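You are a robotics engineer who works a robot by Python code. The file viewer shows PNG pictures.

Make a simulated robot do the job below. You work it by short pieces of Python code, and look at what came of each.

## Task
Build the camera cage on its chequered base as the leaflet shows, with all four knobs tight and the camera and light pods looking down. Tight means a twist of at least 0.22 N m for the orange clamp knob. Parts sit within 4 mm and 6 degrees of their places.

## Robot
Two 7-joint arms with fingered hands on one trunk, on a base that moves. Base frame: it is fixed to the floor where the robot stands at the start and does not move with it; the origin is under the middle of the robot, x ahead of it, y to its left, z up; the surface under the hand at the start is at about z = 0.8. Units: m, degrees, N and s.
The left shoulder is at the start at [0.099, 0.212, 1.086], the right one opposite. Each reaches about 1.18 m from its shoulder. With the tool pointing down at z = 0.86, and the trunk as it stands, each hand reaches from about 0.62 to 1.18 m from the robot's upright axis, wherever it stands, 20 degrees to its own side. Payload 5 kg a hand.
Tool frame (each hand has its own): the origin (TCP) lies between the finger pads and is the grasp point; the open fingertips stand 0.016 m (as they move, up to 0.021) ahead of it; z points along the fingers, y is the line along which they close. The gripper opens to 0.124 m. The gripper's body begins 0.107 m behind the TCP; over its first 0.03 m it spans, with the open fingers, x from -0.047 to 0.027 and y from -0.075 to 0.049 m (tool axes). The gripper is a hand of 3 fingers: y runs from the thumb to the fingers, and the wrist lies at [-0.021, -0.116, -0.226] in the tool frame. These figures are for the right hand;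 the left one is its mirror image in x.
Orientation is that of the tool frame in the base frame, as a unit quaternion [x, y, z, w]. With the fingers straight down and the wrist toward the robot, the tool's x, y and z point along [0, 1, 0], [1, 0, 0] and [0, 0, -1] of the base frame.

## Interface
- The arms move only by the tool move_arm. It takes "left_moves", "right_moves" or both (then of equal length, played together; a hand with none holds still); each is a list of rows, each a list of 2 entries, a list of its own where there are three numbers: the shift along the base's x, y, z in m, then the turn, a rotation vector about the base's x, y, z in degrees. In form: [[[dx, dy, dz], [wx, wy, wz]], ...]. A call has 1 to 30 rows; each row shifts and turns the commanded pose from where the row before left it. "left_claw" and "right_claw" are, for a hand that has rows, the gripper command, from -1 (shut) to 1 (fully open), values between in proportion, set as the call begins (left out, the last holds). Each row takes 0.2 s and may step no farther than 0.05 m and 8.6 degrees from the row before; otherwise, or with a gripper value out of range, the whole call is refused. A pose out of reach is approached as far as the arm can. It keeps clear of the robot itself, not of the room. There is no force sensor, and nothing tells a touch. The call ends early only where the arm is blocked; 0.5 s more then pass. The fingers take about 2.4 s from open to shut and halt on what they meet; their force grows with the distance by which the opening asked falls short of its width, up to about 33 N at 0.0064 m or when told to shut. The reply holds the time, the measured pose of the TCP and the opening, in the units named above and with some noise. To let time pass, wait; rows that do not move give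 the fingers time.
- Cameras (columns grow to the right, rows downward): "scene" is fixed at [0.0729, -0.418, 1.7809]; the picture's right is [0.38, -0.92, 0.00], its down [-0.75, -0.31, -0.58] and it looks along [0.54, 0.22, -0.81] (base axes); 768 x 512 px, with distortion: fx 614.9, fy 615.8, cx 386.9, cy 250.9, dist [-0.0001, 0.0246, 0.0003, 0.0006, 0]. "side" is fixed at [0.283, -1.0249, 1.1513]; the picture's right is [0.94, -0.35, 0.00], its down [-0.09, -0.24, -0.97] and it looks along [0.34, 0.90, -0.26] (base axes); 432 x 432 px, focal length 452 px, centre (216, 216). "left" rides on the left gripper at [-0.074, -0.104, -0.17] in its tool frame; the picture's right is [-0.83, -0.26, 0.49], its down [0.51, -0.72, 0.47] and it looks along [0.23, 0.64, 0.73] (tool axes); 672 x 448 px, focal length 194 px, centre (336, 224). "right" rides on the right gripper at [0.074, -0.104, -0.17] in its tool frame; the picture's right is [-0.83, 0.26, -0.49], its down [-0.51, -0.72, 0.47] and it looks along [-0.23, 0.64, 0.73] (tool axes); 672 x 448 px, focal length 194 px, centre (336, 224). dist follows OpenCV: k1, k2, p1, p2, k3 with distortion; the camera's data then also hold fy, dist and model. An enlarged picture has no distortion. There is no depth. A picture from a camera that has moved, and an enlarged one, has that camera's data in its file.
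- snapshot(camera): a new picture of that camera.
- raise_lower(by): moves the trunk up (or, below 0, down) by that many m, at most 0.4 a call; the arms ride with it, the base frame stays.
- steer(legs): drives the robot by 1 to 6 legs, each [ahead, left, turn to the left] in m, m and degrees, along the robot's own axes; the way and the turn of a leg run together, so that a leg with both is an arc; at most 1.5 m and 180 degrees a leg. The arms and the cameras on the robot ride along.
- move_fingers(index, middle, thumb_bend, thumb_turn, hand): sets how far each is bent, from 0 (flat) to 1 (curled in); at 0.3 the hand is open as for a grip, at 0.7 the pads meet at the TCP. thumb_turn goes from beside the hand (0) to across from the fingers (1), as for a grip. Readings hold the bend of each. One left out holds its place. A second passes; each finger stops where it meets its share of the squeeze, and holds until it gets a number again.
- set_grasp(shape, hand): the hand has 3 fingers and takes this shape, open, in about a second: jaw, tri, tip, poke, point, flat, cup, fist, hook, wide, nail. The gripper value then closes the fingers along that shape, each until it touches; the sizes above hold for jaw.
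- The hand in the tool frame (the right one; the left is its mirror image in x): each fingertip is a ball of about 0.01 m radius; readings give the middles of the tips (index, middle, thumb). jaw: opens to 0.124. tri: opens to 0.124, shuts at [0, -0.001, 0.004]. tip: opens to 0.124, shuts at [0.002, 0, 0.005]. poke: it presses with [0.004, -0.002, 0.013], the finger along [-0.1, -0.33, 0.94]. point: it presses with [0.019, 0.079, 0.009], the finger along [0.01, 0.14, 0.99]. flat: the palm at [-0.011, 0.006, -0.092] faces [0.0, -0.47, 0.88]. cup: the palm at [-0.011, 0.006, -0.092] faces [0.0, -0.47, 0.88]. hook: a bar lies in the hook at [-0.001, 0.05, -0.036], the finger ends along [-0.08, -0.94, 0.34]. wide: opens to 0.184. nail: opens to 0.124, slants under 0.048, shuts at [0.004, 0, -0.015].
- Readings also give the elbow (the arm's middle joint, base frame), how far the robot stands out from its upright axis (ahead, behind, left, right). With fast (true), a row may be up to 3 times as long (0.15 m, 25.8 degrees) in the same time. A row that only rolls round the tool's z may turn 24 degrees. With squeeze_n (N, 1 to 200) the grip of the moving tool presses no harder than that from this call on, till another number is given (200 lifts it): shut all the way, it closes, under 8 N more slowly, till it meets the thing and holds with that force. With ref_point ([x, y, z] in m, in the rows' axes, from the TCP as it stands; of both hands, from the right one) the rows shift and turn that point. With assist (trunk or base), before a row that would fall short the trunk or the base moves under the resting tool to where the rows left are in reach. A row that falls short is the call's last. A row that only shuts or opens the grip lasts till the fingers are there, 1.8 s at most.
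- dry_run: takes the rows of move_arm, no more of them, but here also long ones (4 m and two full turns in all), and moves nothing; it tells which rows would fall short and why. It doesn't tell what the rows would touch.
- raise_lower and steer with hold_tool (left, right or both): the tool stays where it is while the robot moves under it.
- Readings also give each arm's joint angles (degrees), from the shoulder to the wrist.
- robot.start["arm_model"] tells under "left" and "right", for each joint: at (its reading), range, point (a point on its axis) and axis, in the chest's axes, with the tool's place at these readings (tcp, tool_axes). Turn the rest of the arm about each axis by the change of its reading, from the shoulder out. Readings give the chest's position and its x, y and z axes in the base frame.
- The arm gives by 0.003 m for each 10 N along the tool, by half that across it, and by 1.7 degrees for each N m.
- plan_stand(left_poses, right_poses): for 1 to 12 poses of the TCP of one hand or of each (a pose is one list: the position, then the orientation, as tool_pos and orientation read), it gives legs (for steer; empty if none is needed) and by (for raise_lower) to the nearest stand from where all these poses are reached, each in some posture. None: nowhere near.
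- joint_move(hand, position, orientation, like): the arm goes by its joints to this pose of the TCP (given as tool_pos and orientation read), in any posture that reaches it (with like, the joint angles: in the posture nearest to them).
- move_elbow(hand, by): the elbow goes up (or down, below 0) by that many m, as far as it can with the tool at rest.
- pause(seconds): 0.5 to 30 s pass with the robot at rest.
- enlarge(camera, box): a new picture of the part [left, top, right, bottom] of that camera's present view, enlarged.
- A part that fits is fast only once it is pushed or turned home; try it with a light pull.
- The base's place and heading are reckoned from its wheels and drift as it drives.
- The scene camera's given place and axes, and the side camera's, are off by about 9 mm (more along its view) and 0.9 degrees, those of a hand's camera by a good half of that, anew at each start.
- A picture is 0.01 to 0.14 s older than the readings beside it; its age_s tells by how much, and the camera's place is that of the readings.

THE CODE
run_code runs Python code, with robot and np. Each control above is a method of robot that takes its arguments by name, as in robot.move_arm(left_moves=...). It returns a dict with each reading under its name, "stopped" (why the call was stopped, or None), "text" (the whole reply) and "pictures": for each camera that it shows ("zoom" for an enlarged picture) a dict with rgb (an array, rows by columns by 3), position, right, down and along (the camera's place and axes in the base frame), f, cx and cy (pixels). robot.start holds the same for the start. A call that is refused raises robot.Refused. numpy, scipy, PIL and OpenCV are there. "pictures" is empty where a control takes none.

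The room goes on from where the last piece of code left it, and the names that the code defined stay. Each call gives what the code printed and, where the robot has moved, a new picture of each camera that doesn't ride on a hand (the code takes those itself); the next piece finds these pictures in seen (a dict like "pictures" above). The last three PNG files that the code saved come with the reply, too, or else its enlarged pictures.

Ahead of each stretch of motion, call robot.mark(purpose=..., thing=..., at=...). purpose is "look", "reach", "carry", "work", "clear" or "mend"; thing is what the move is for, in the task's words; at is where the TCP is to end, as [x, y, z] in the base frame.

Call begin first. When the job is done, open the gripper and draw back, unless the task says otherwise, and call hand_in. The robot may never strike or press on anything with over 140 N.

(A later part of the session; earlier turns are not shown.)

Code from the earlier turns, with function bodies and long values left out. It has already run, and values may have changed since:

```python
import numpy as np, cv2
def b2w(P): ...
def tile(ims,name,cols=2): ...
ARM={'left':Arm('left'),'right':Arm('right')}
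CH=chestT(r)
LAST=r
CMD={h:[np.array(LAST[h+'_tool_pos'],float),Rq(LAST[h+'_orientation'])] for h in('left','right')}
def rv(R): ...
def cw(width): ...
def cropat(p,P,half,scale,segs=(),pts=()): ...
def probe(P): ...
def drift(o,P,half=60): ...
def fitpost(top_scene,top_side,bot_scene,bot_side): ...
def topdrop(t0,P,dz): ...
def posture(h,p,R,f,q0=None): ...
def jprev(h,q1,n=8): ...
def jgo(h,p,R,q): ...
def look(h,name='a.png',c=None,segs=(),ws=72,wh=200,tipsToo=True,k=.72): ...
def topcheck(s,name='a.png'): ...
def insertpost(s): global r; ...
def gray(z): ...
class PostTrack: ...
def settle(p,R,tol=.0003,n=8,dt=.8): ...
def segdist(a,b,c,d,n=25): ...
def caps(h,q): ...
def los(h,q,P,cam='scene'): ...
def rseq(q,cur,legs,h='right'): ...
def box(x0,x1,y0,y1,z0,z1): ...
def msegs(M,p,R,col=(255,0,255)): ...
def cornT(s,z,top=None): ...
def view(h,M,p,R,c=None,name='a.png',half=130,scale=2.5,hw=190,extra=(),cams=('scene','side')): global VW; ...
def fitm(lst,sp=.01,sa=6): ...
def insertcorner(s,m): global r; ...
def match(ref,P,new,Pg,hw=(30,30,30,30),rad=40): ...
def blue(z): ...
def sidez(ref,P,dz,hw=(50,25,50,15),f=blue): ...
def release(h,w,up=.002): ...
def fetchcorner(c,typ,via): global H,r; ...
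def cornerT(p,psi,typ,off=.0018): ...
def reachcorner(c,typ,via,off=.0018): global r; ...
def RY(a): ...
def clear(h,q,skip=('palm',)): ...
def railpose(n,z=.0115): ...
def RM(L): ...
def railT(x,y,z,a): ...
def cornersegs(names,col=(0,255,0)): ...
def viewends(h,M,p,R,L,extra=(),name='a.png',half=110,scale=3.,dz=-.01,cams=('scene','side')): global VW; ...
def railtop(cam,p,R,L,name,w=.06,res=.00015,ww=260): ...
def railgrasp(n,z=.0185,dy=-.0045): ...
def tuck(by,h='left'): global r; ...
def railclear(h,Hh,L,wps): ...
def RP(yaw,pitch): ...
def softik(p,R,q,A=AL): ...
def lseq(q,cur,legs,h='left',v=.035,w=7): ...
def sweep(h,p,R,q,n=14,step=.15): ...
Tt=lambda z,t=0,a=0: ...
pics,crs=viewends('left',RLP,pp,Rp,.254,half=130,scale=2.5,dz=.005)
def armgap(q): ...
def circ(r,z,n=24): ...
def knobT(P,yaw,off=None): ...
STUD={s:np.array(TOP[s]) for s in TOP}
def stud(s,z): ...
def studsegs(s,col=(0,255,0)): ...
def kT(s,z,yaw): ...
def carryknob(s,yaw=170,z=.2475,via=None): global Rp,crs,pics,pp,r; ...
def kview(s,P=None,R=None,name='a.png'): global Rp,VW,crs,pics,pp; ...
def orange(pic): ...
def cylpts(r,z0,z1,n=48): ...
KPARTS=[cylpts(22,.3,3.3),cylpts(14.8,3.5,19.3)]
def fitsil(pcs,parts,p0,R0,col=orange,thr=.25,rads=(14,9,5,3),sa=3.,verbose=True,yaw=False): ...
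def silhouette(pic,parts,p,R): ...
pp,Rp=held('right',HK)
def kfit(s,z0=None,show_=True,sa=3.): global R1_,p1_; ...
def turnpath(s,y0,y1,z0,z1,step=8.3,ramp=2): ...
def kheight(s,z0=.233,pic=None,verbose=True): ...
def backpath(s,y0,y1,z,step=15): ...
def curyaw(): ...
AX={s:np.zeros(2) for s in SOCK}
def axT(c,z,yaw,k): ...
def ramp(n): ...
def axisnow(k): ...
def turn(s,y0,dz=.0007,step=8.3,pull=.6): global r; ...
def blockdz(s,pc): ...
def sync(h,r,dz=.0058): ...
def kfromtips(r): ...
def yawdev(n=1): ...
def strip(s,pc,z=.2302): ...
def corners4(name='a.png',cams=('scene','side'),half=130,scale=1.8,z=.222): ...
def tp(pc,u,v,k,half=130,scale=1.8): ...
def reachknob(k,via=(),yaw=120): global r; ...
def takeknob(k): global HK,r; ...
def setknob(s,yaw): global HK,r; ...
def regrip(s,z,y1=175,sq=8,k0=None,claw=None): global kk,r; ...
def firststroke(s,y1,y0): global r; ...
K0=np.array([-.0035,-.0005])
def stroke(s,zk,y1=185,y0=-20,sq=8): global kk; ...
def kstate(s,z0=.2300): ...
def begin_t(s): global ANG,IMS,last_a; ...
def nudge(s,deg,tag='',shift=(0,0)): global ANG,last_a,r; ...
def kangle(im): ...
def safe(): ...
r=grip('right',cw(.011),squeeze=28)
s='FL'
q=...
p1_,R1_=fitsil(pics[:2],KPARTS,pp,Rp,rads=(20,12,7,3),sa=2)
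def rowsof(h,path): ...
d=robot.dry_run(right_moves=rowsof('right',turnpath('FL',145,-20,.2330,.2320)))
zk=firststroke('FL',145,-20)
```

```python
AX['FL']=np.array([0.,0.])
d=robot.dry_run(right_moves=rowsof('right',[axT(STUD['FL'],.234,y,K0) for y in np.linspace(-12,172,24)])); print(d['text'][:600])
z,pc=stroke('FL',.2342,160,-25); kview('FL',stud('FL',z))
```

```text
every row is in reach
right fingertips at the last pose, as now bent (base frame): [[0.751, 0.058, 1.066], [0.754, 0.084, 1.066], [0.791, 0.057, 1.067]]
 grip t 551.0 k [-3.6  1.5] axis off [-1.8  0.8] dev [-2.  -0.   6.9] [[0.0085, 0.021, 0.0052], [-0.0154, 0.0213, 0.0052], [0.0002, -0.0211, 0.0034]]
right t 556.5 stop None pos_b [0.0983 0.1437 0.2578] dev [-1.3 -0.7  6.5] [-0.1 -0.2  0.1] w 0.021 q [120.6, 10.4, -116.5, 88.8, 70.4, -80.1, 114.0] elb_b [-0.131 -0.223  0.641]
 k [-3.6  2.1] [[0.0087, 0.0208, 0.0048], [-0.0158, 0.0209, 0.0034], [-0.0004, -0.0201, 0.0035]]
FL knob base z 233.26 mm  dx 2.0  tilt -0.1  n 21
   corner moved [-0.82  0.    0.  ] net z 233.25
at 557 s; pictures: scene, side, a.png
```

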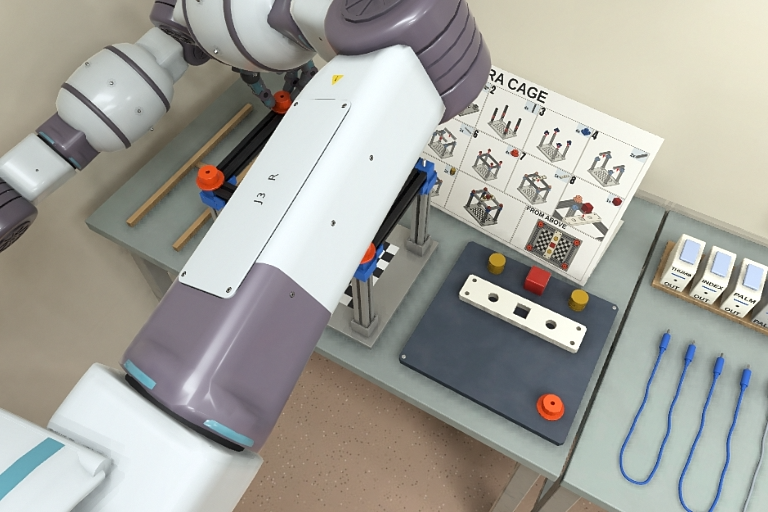

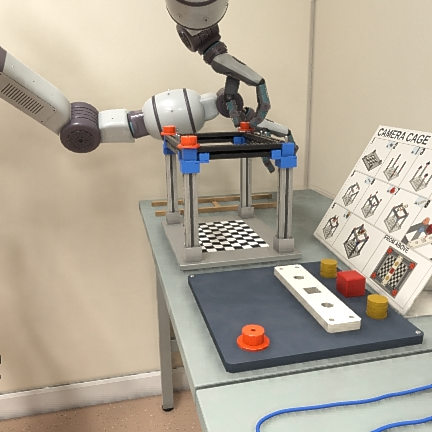

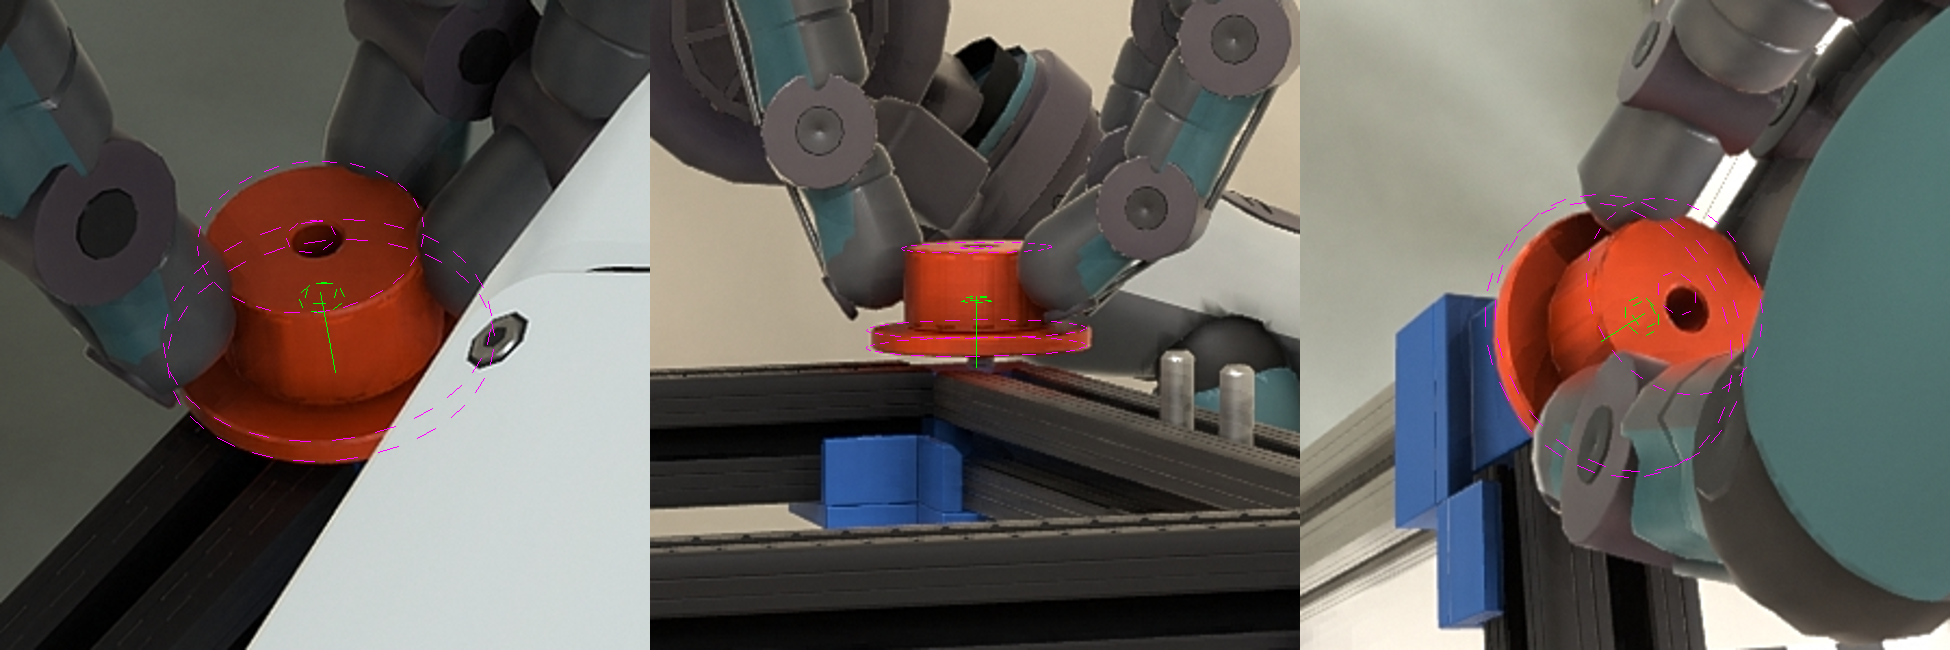

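```python
TOT={'FL':165+185}; ims=[]
for i in range(4):
    zprev=z; AX['FL']=np.clip(AX['FL'],-.0006,.001)
    z,pc=stroke('FL',z+.0002,165,-25); TOT['FL']+=190
    ims.append(cropat(pc,stud('FL',.232),150,1.6)[0])
    if r['stopped'] or not(.0002<zprev-z<.0012): print('check'); break
tile(ims,'b.png',4); kview('FL',stud('FL',z)); print(TOT,AX)
```

```text
grip t 562.5 k [-5.3  1.6] axis off [-1.9  2.4] dev [-2.  -0.8  6.1] [[0.0083, 0.0202, 0.005], [-0.017, 0.0216, 0.0051], [0.0, -0.021, 0.0036]]
right t 567.9 stop None pos_b [0.0989 0.1463 0.2545] dev [-1.1 -0.5  4.7] [ 0.1 -0.1  0.4] w 0.0189 q [118.5, 10.9, -114.2, 88.3, 68.5, -81.6, 113.2] elb_b [-0.131 -0.23   0.628]
 k [-4.4  1.2] [[0.0099, 0.0191, 0.0048], [-0.0159, 0.0211, 0.0048], [0.001, -0.0212, 0.0045]]
FL knob base z 232.76 mm  dx 1.8  tilt 0.1  n 21
   corner moved [-0.94 -0.    0.02] net z 232.74
 grip t 575.3 k [-8.3 -0.9] axis off [1.  5.2] dev [-1.8  0.2  3.5] [[0.0087, 0.0167, 0.0045], [-0.0171, 0.0227, 0.0047], [0.0011, -0.024, 0.0023]]
right t 580.6 stop None pos_b [0.1017 0.1455 0.2524] dev [-1.6 -0.7  5.7] [-0.1 -0.1  0.2] w 0.0224 q [120.3, 9.8, -117.0, 87.7, 70.6, -79.4, 113.7] elb_b [-0.131 -0.221  0.639]
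 k [-9.9 -0.7] [[0.0083, 0.0149, 0.0039], [-0.0164, 0.0232, 0.0046], [-0.0002, -0.0232, 0.0047]]
FL knob base z 232.29 mm  dx 1.9  tilt 0.7  n 19
   corner moved [-0.89 -0.    0.11] net z 232.18
 grip t 586.6 k [-5.6  0.6] axis off [-1.   3.2] dev [-1.3 -0.1  4.6] [[0.0091, 0.0195, 0.0054], [-0.015, 0.0229, 0.0051], [-0.0003, -0.0229, 0.0037]]
right t 592.0 stop None pos_b [0.0997 0.1463 0.2537] dev [-1.6 -1.1  6.5] [-0.2 -0.1 -0. ] w 0.0184 q [119.4, 10.6, -114.6, 88.2, 69.0, -81.6, 113.5] elb_b [-0.127 -0.223  0.626]
 k [-6.1 -0.4] [[0.0085, 0.0171, 0.0052], [-0.0153, 0.0207, 0.0051], [-0.0003, -0.0225, 0.0037]]
FL knob base z 231.38 mm  dx 2.3  tilt -2.9  n 17
   corner moved [-0.85  0.    0.06] net z 231.31
 grip t 598.1 k [-6.5  0.6] axis off [-0.8  4.1] dev [-1.2 -0.3  4. ] [[0.0084, 0.0196, 0.0039], [-0.0158, 0.0233, 0.0047], [0.0002, -0.023, 0.0026]]
right t 603.5 stop None pos_b [0.1008 0.1449 0.253 ] dev [-0.7 -2.6  7.3] [-0.  -0.2  0.1] w 0.0242 q [116.9, 11.4, -112.3, 88.1, 66.8, -83.2, 112.8] elb_b [-0.127 -0.23   0.613]
 k [-7.6  0.9] [[0.0086, 0.0185, 0.0036], [-0.016, 0.0239, 0.0062], [-0.0008, -0.0224, 0.0026]]
FL knob base z 230.71 mm  dx -2.7  tilt -0.4  n 17
   corner moved [-0.87 -0.    0.06] net z 230.65
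{'FL': 1110} {'FR': array([0., 0.]), 'NR': array([0.0012, 0.0005]), 'FL': array([-0.0006,  0.0014]), 'NL': array([0.0003, 0.0002])}
at 603 s; pictures: scene, side, b.png, a.png
```

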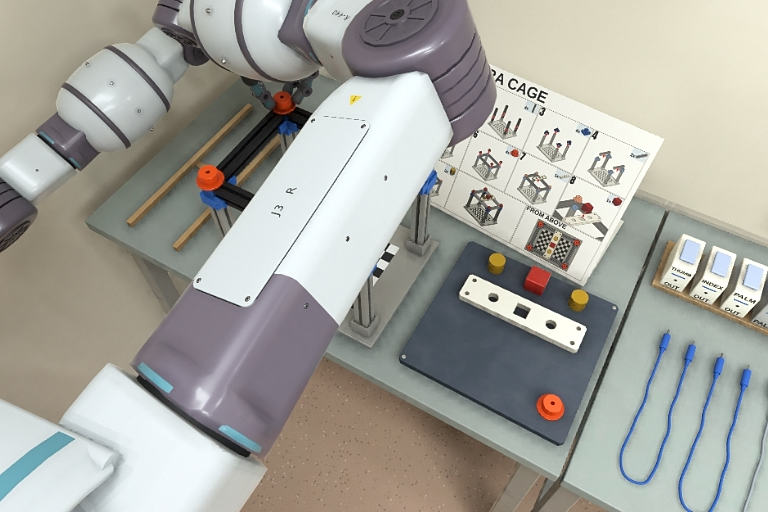

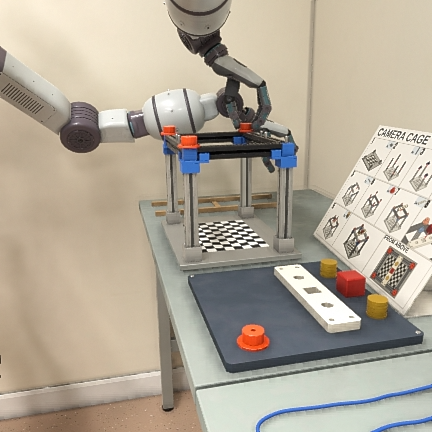

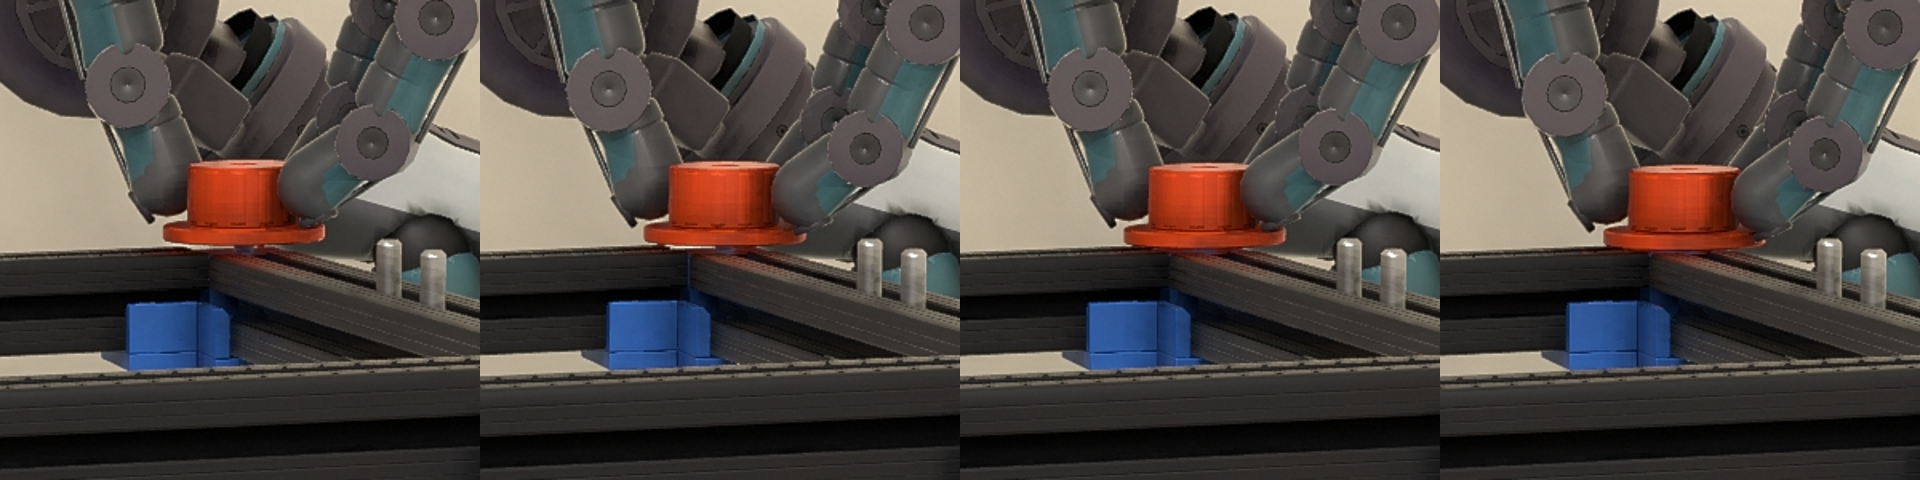

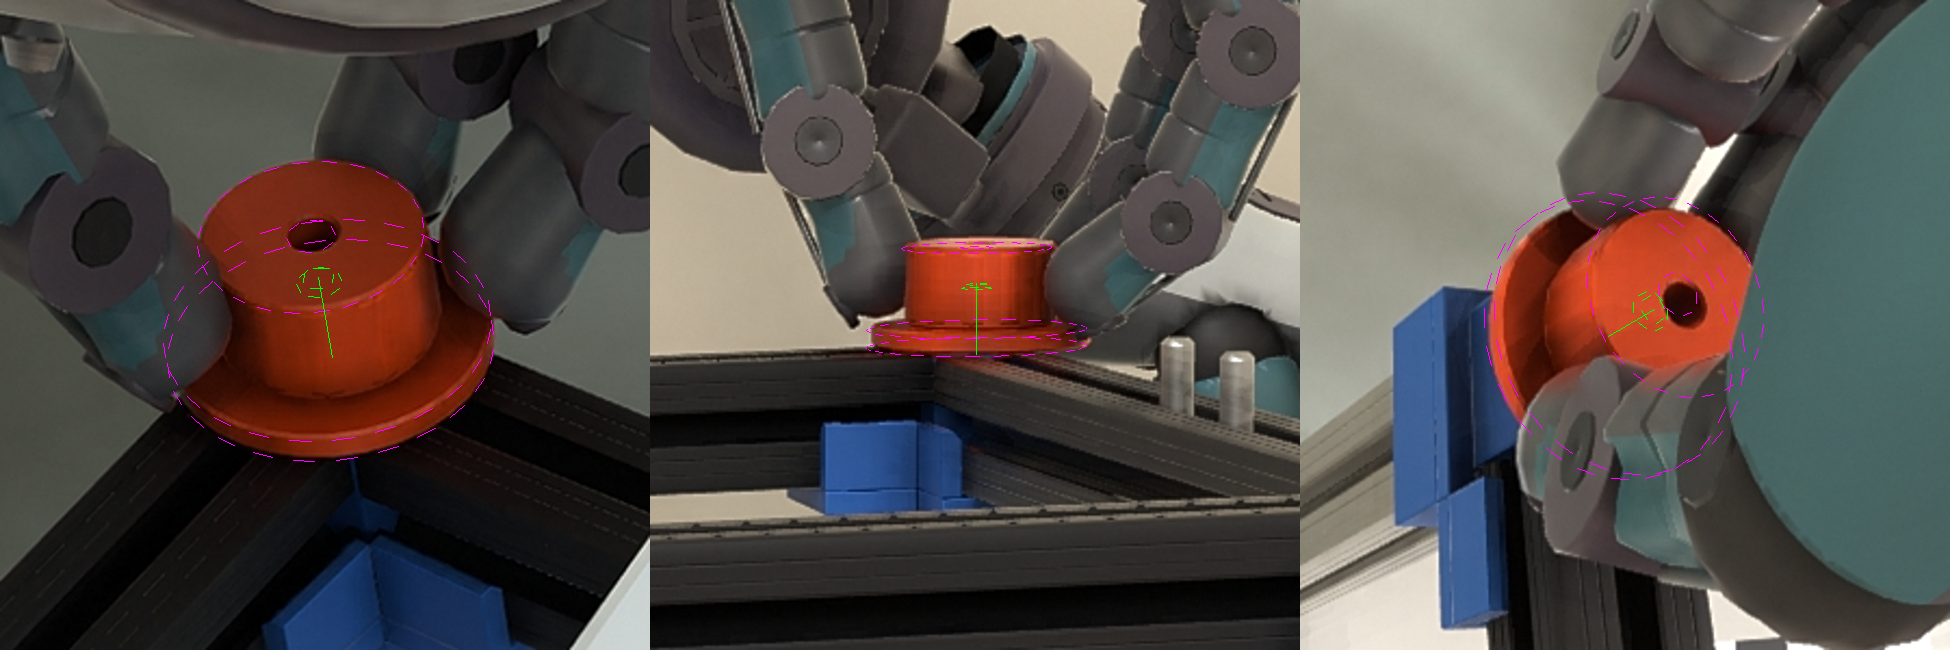

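```python
AX['FL']=np.array([-.0006,.0014])
z,pc=stroke('FL',.2320,165,-25); TOT['FL']+=190; ims.append(cropat(pc,stud('FL',.232),150,1.6)[0])
tile(ims[-4:],'b.png',4); kview('FL',stud('FL',z))
```

```text
grip t 609.9 k [-4.6 -0.8] axis off [-0.1  2.3] dev [-0.3 -1.3  5. ] [[0.0074, 0.0188, 0.0048], [-0.0148, 0.0199, 0.0046], [0.0001, -0.0233, 0.0027]]
right t 615.4 stop None pos_b [0.1008 0.1432 0.2537] dev [-2.  -2.5  6.5] [-0.1  0.2 -0.1] w 0.0207 q [115.8, 11.9, -110.6, 87.8, 66.1, -84.4, 111.8] elb_b [-0.12  -0.233  0.608]
 k [-5.5  0.1] [[0.0092, 0.0172, 0.0056], [-0.0157, 0.0204, 0.0048], [0.0004, -0.0217, 0.0028]]
FL knob base z 229.85 mm  dx 2.5  tilt -0.6  n 21
   corner moved [-0.29  0.   -0.  ] net z 229.85
at 615 s; pictures: scene, side, b.png, a.png
```

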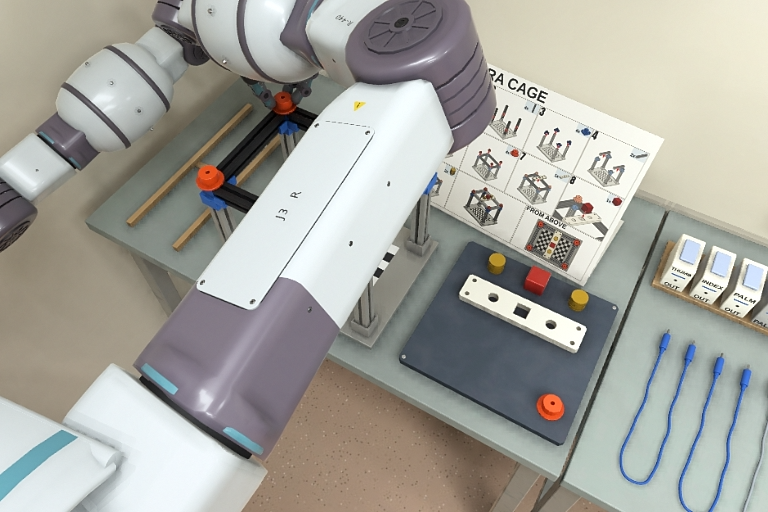

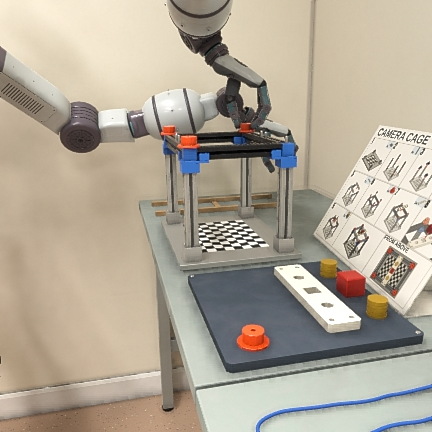

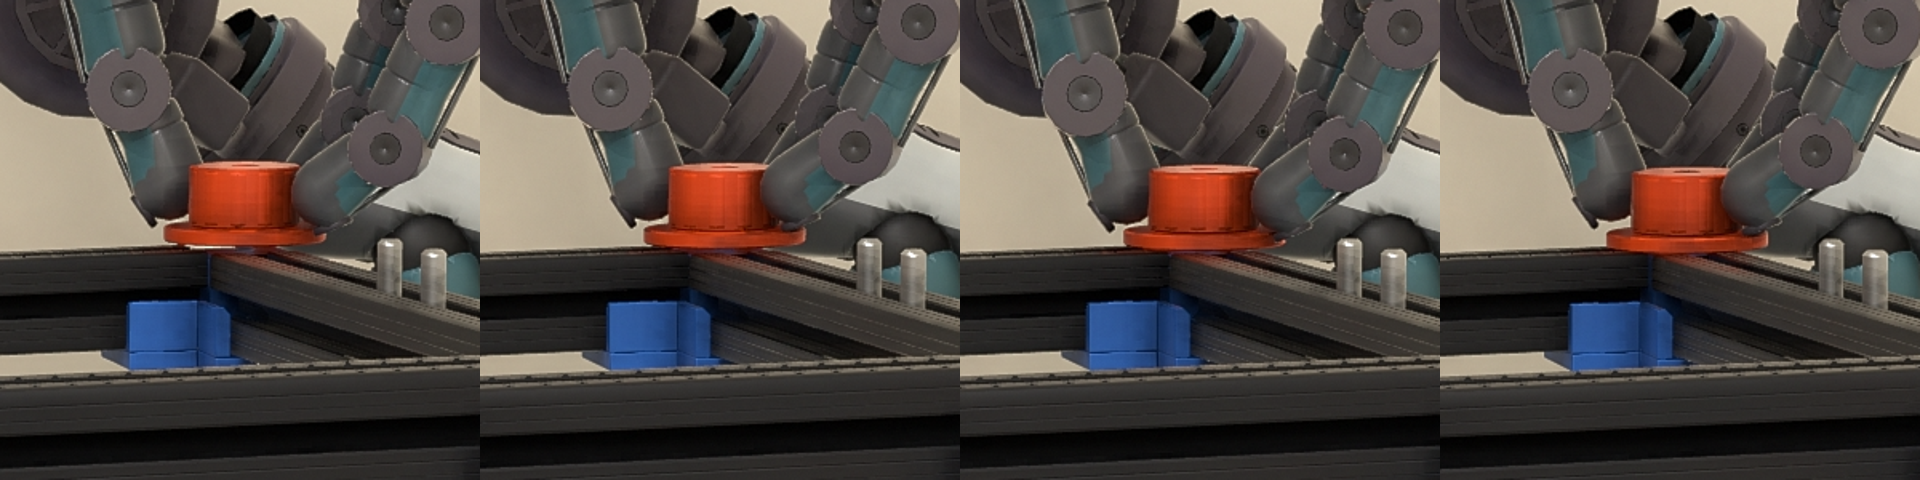

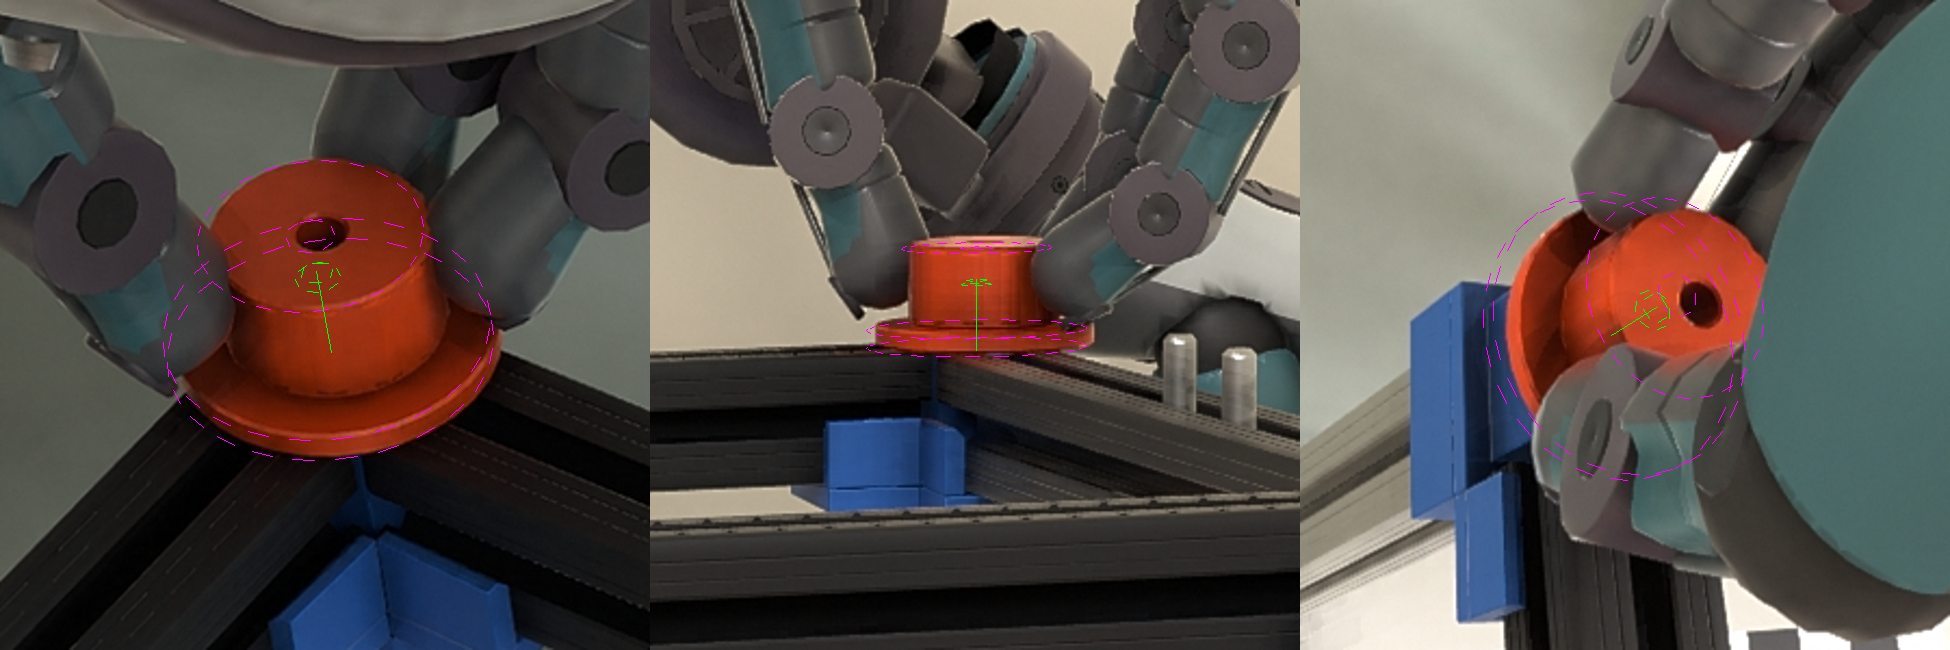

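```python
z,pc=stroke('FL',.2312,165,-25); TOT['FL']+=190; ims.append(cropat(pc,stud('FL',.232),150,1.6)[0])
tile(ims[-4:],'b.png',4); kview('FL',stud('FL',.230)); print(AX)
```

```text
grip t 622.1 k [-4.1  0.8] axis off [-1.6  2.5] dev [-2.  -1.7  4.8] [[0.0083, 0.0203, 0.005], [-0.0162, 0.0206, 0.0038], [-0.0004, -0.022, 0.0023]]
right t 627.6 stop None pos_b [0.099  0.145  0.2539] dev [-1.3 -1.2  7.7] [-0.2  0.  -0.3] w 0.0216 q [117.6, 11.2, -113.0, 88.3, 67.7, -83.0, 113.3] elb_b [-0.129 -0.23   0.62 ]
 k [-4.8  0.8] [[0.0095, 0.0186, 0.0052], [-0.0158, 0.0209, 0.0049], [-0.0011, -0.0217, 0.0037]]
FL knob base z 229.68 mm  dx 0.8  tilt -1.1  n 22
   corner moved [-1.46 -0.    0.01] net z 229.66
{'FR': array([0., 0.]), 'NR': array([0.0012, 0.0005]), 'FL': array([-0.0007,  0.0018]), 'NL': array([0.0003, 0.0002])}
at 628 s; pictures: scene, side, b.png, a.png
```

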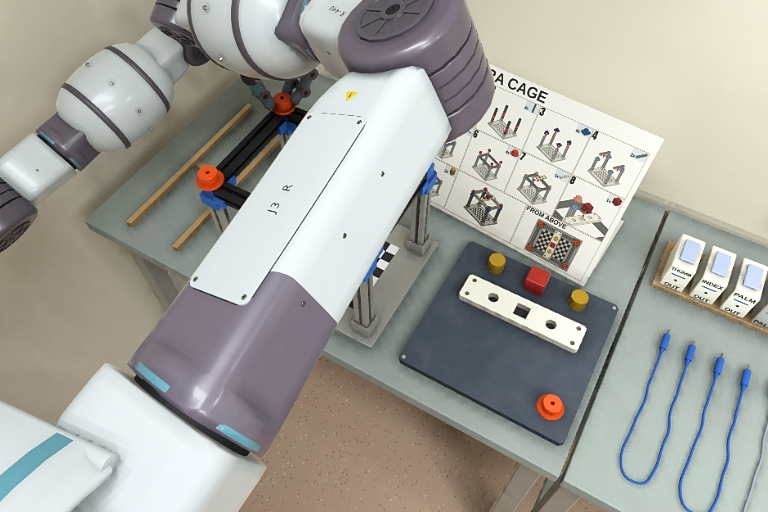

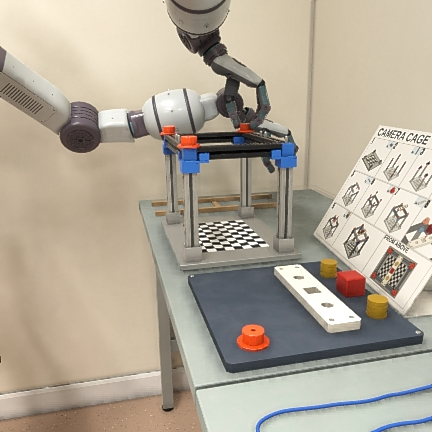

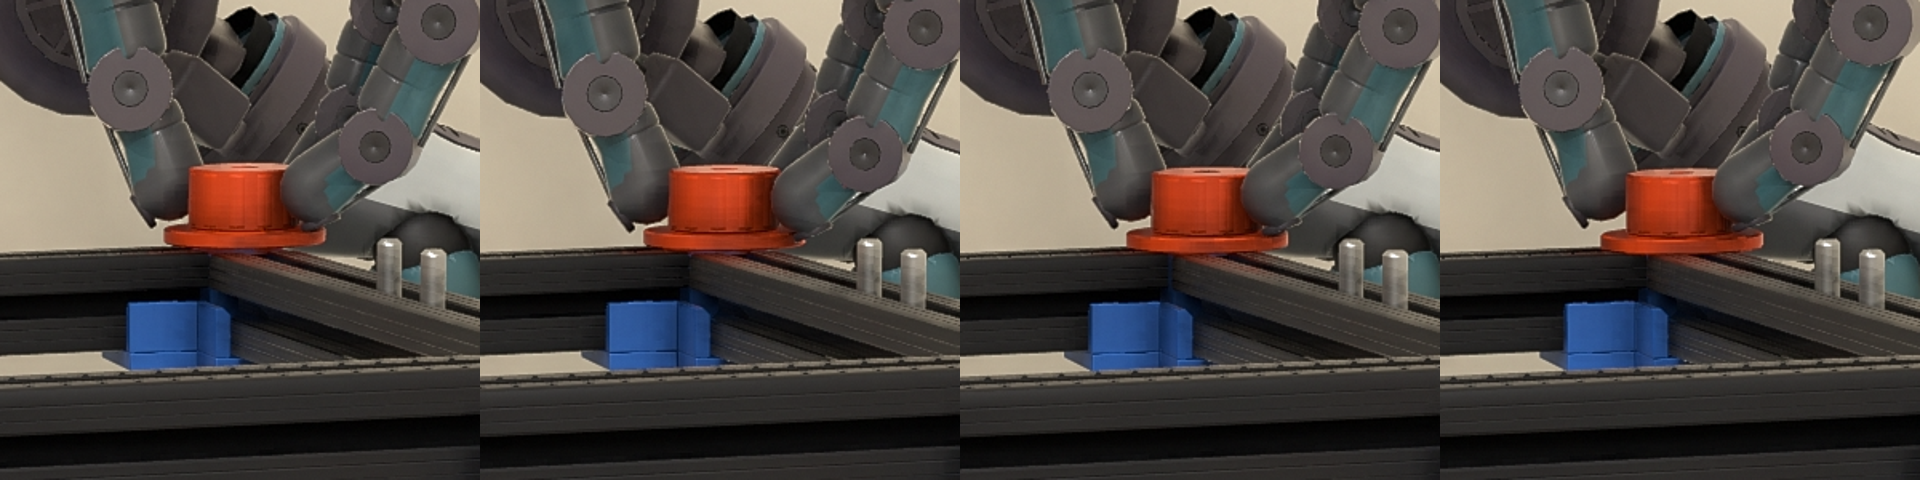

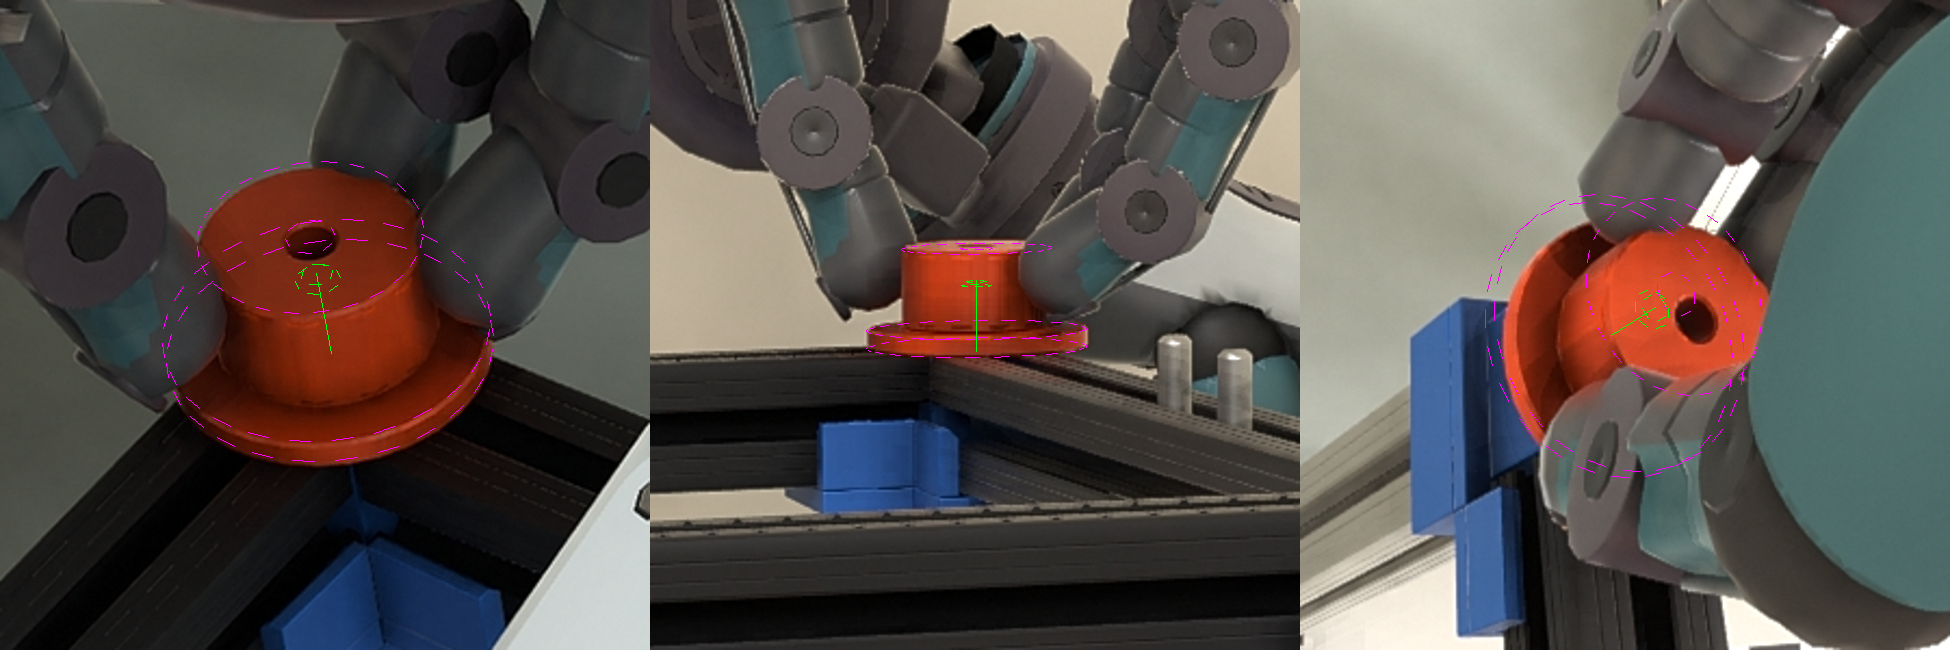

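```python
s='FL'; AX[s]=np.array([-.001,.002])
robot.mark(purpose='work',thing='tighten the orange clamp knob',at=axT(STUD[s],.230,130,K0)[0].tolist())
regrip(s,.2303,160,20,k0=(.0015,.001),claw=cw(.011)); begin_t(s); kk=np.array([.001,.001]); kview(s,stud(s,.230)); IMS[0].save('b.png')
```

```text
grip t 633.5 k [2.  1.8] axis off [-1.9  1.8] dev [-0.3 -0.9  5.3] [[0.0086, 0.0232, 0.0047], [-0.0144, 0.0165, 0.0044], [0.0003, -0.0204, 0.0027]]
angle -14.662511713106865 [ 0.32 -0.08 -0.26]
at 634 s; pictures: scene, side, a.png, b.png
```

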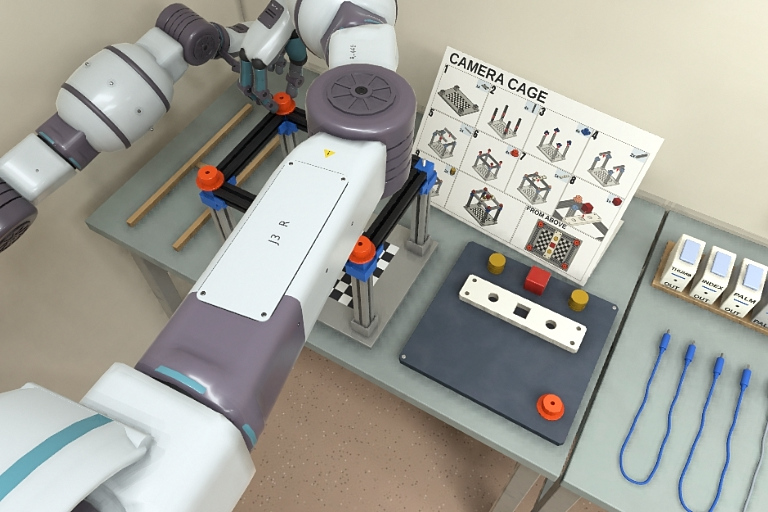

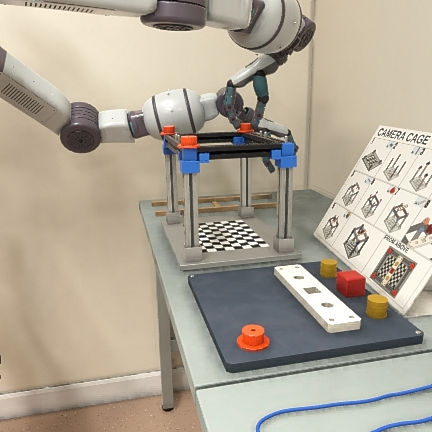

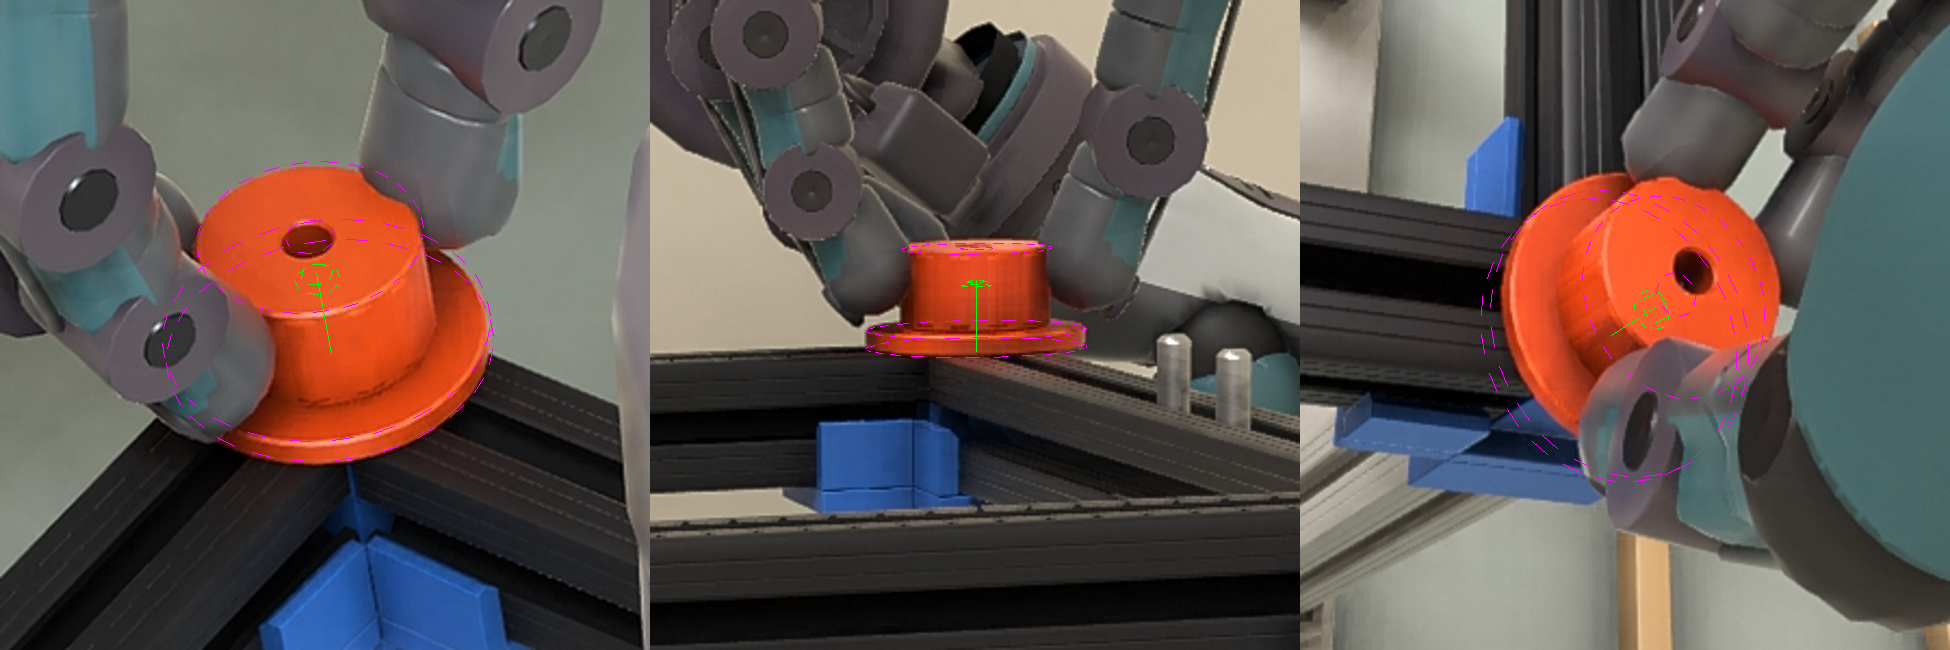

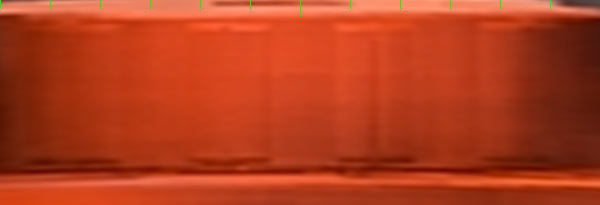

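```python
for i in range(4):
    nudge(s,8)
    if not safe() or yawdev()[2]>.35: print('stop'); break
tile(IMS,'b.png',1)
```

```text
yaw 152 knob +0.1 total 0.1 dx -0.2 give [ 0.    0.   -0.26] dev [-1.4 -0.4  6.4] [[10.0, 22.2], [-14.4, 16.5], [-1.9, -19.8]]
 yaw 144 knob +8.4 total 8.5 dx -0.6 give [ 0.45 -0.18 -0.01] dev [-1.4 -0.3  6.8] [[10.0, 22.2], [-16.0, 16.4], [-1.9, -19.8]]
 yaw 136 knob +6.9 total 15.4 dx -1.1 give [ 0.15 -0.07  0.08] dev [-0.9 -1.7  6.7] [[10.0, 22.2], [-16.5, 14.9], [-1.5, -19.7]]
 yaw 128 knob +8.3 total 23.8 dx -0.6 give [ 0.2  -0.3   0.28] dev [-3.  -1.6  5.9] [[10.0, 22.2], [-16.1, 15.5], [-1.5, -19.7]]
at 637 s; pictures: scene, side, b.png
```

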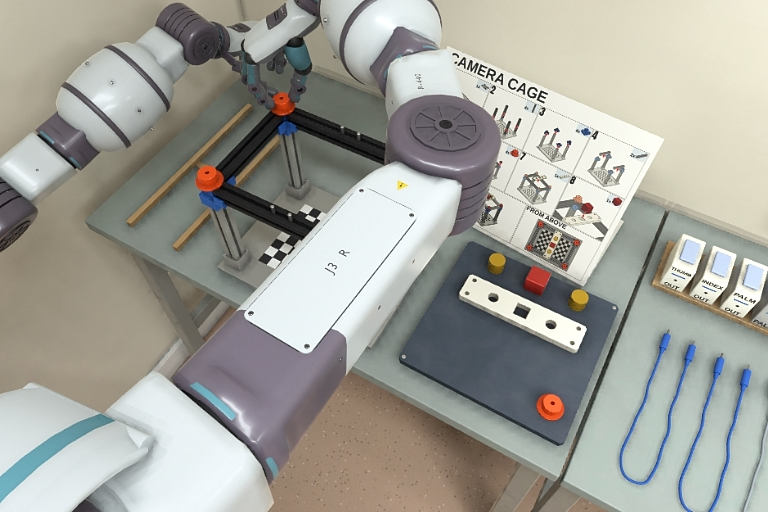

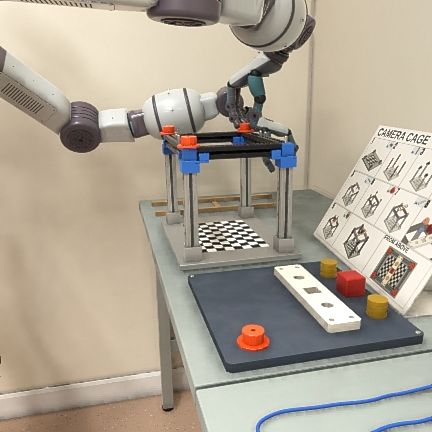

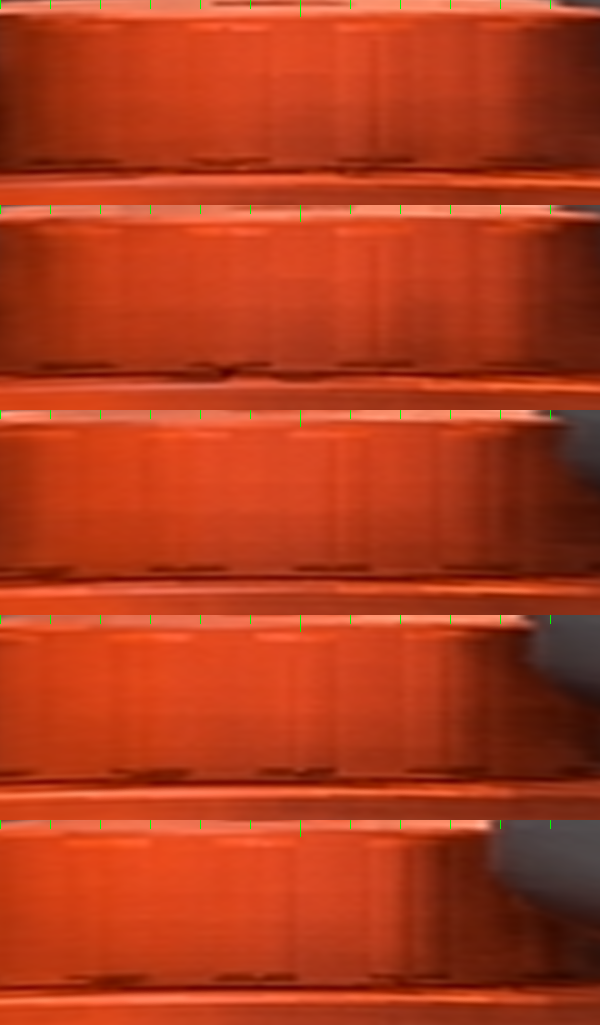

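```python
for i in range(3):
    d=nudge(s,8)
    if not safe() or yawdev()[2]>.6 or d<3: print('stop'); break
tile(IMS[4:],'b.png',1); kview(s,stud(s,.230))
```

```text
yaw 120 knob +6.4 total 30.2 dx -0.6 give [0.   0.   0.39] dev [-2.6 -1.7  6.2] [[10.0, 22.2], [-16.1, 15.5], [-1.5, -19.7]]
 yaw 112 knob +7.7 total 37.8 dx -0.2 give [ 0.01 -0.11  0.  ] dev [-0.9 -2.3  7. ] [[10.0, 22.2], [-16.1, 15.5], [-1.5, -19.7]]
 yaw 104 knob +5.2 total 43.0 dx -1.1 give [ 0.01 -0.23  0.29] dev [-1.  -2.3  5.9] [[9.8, 22.6], [-16.1, 15.5], [-2.4, -19.8]]
at 639 s; pictures: scene, side, b.png, a.png
```

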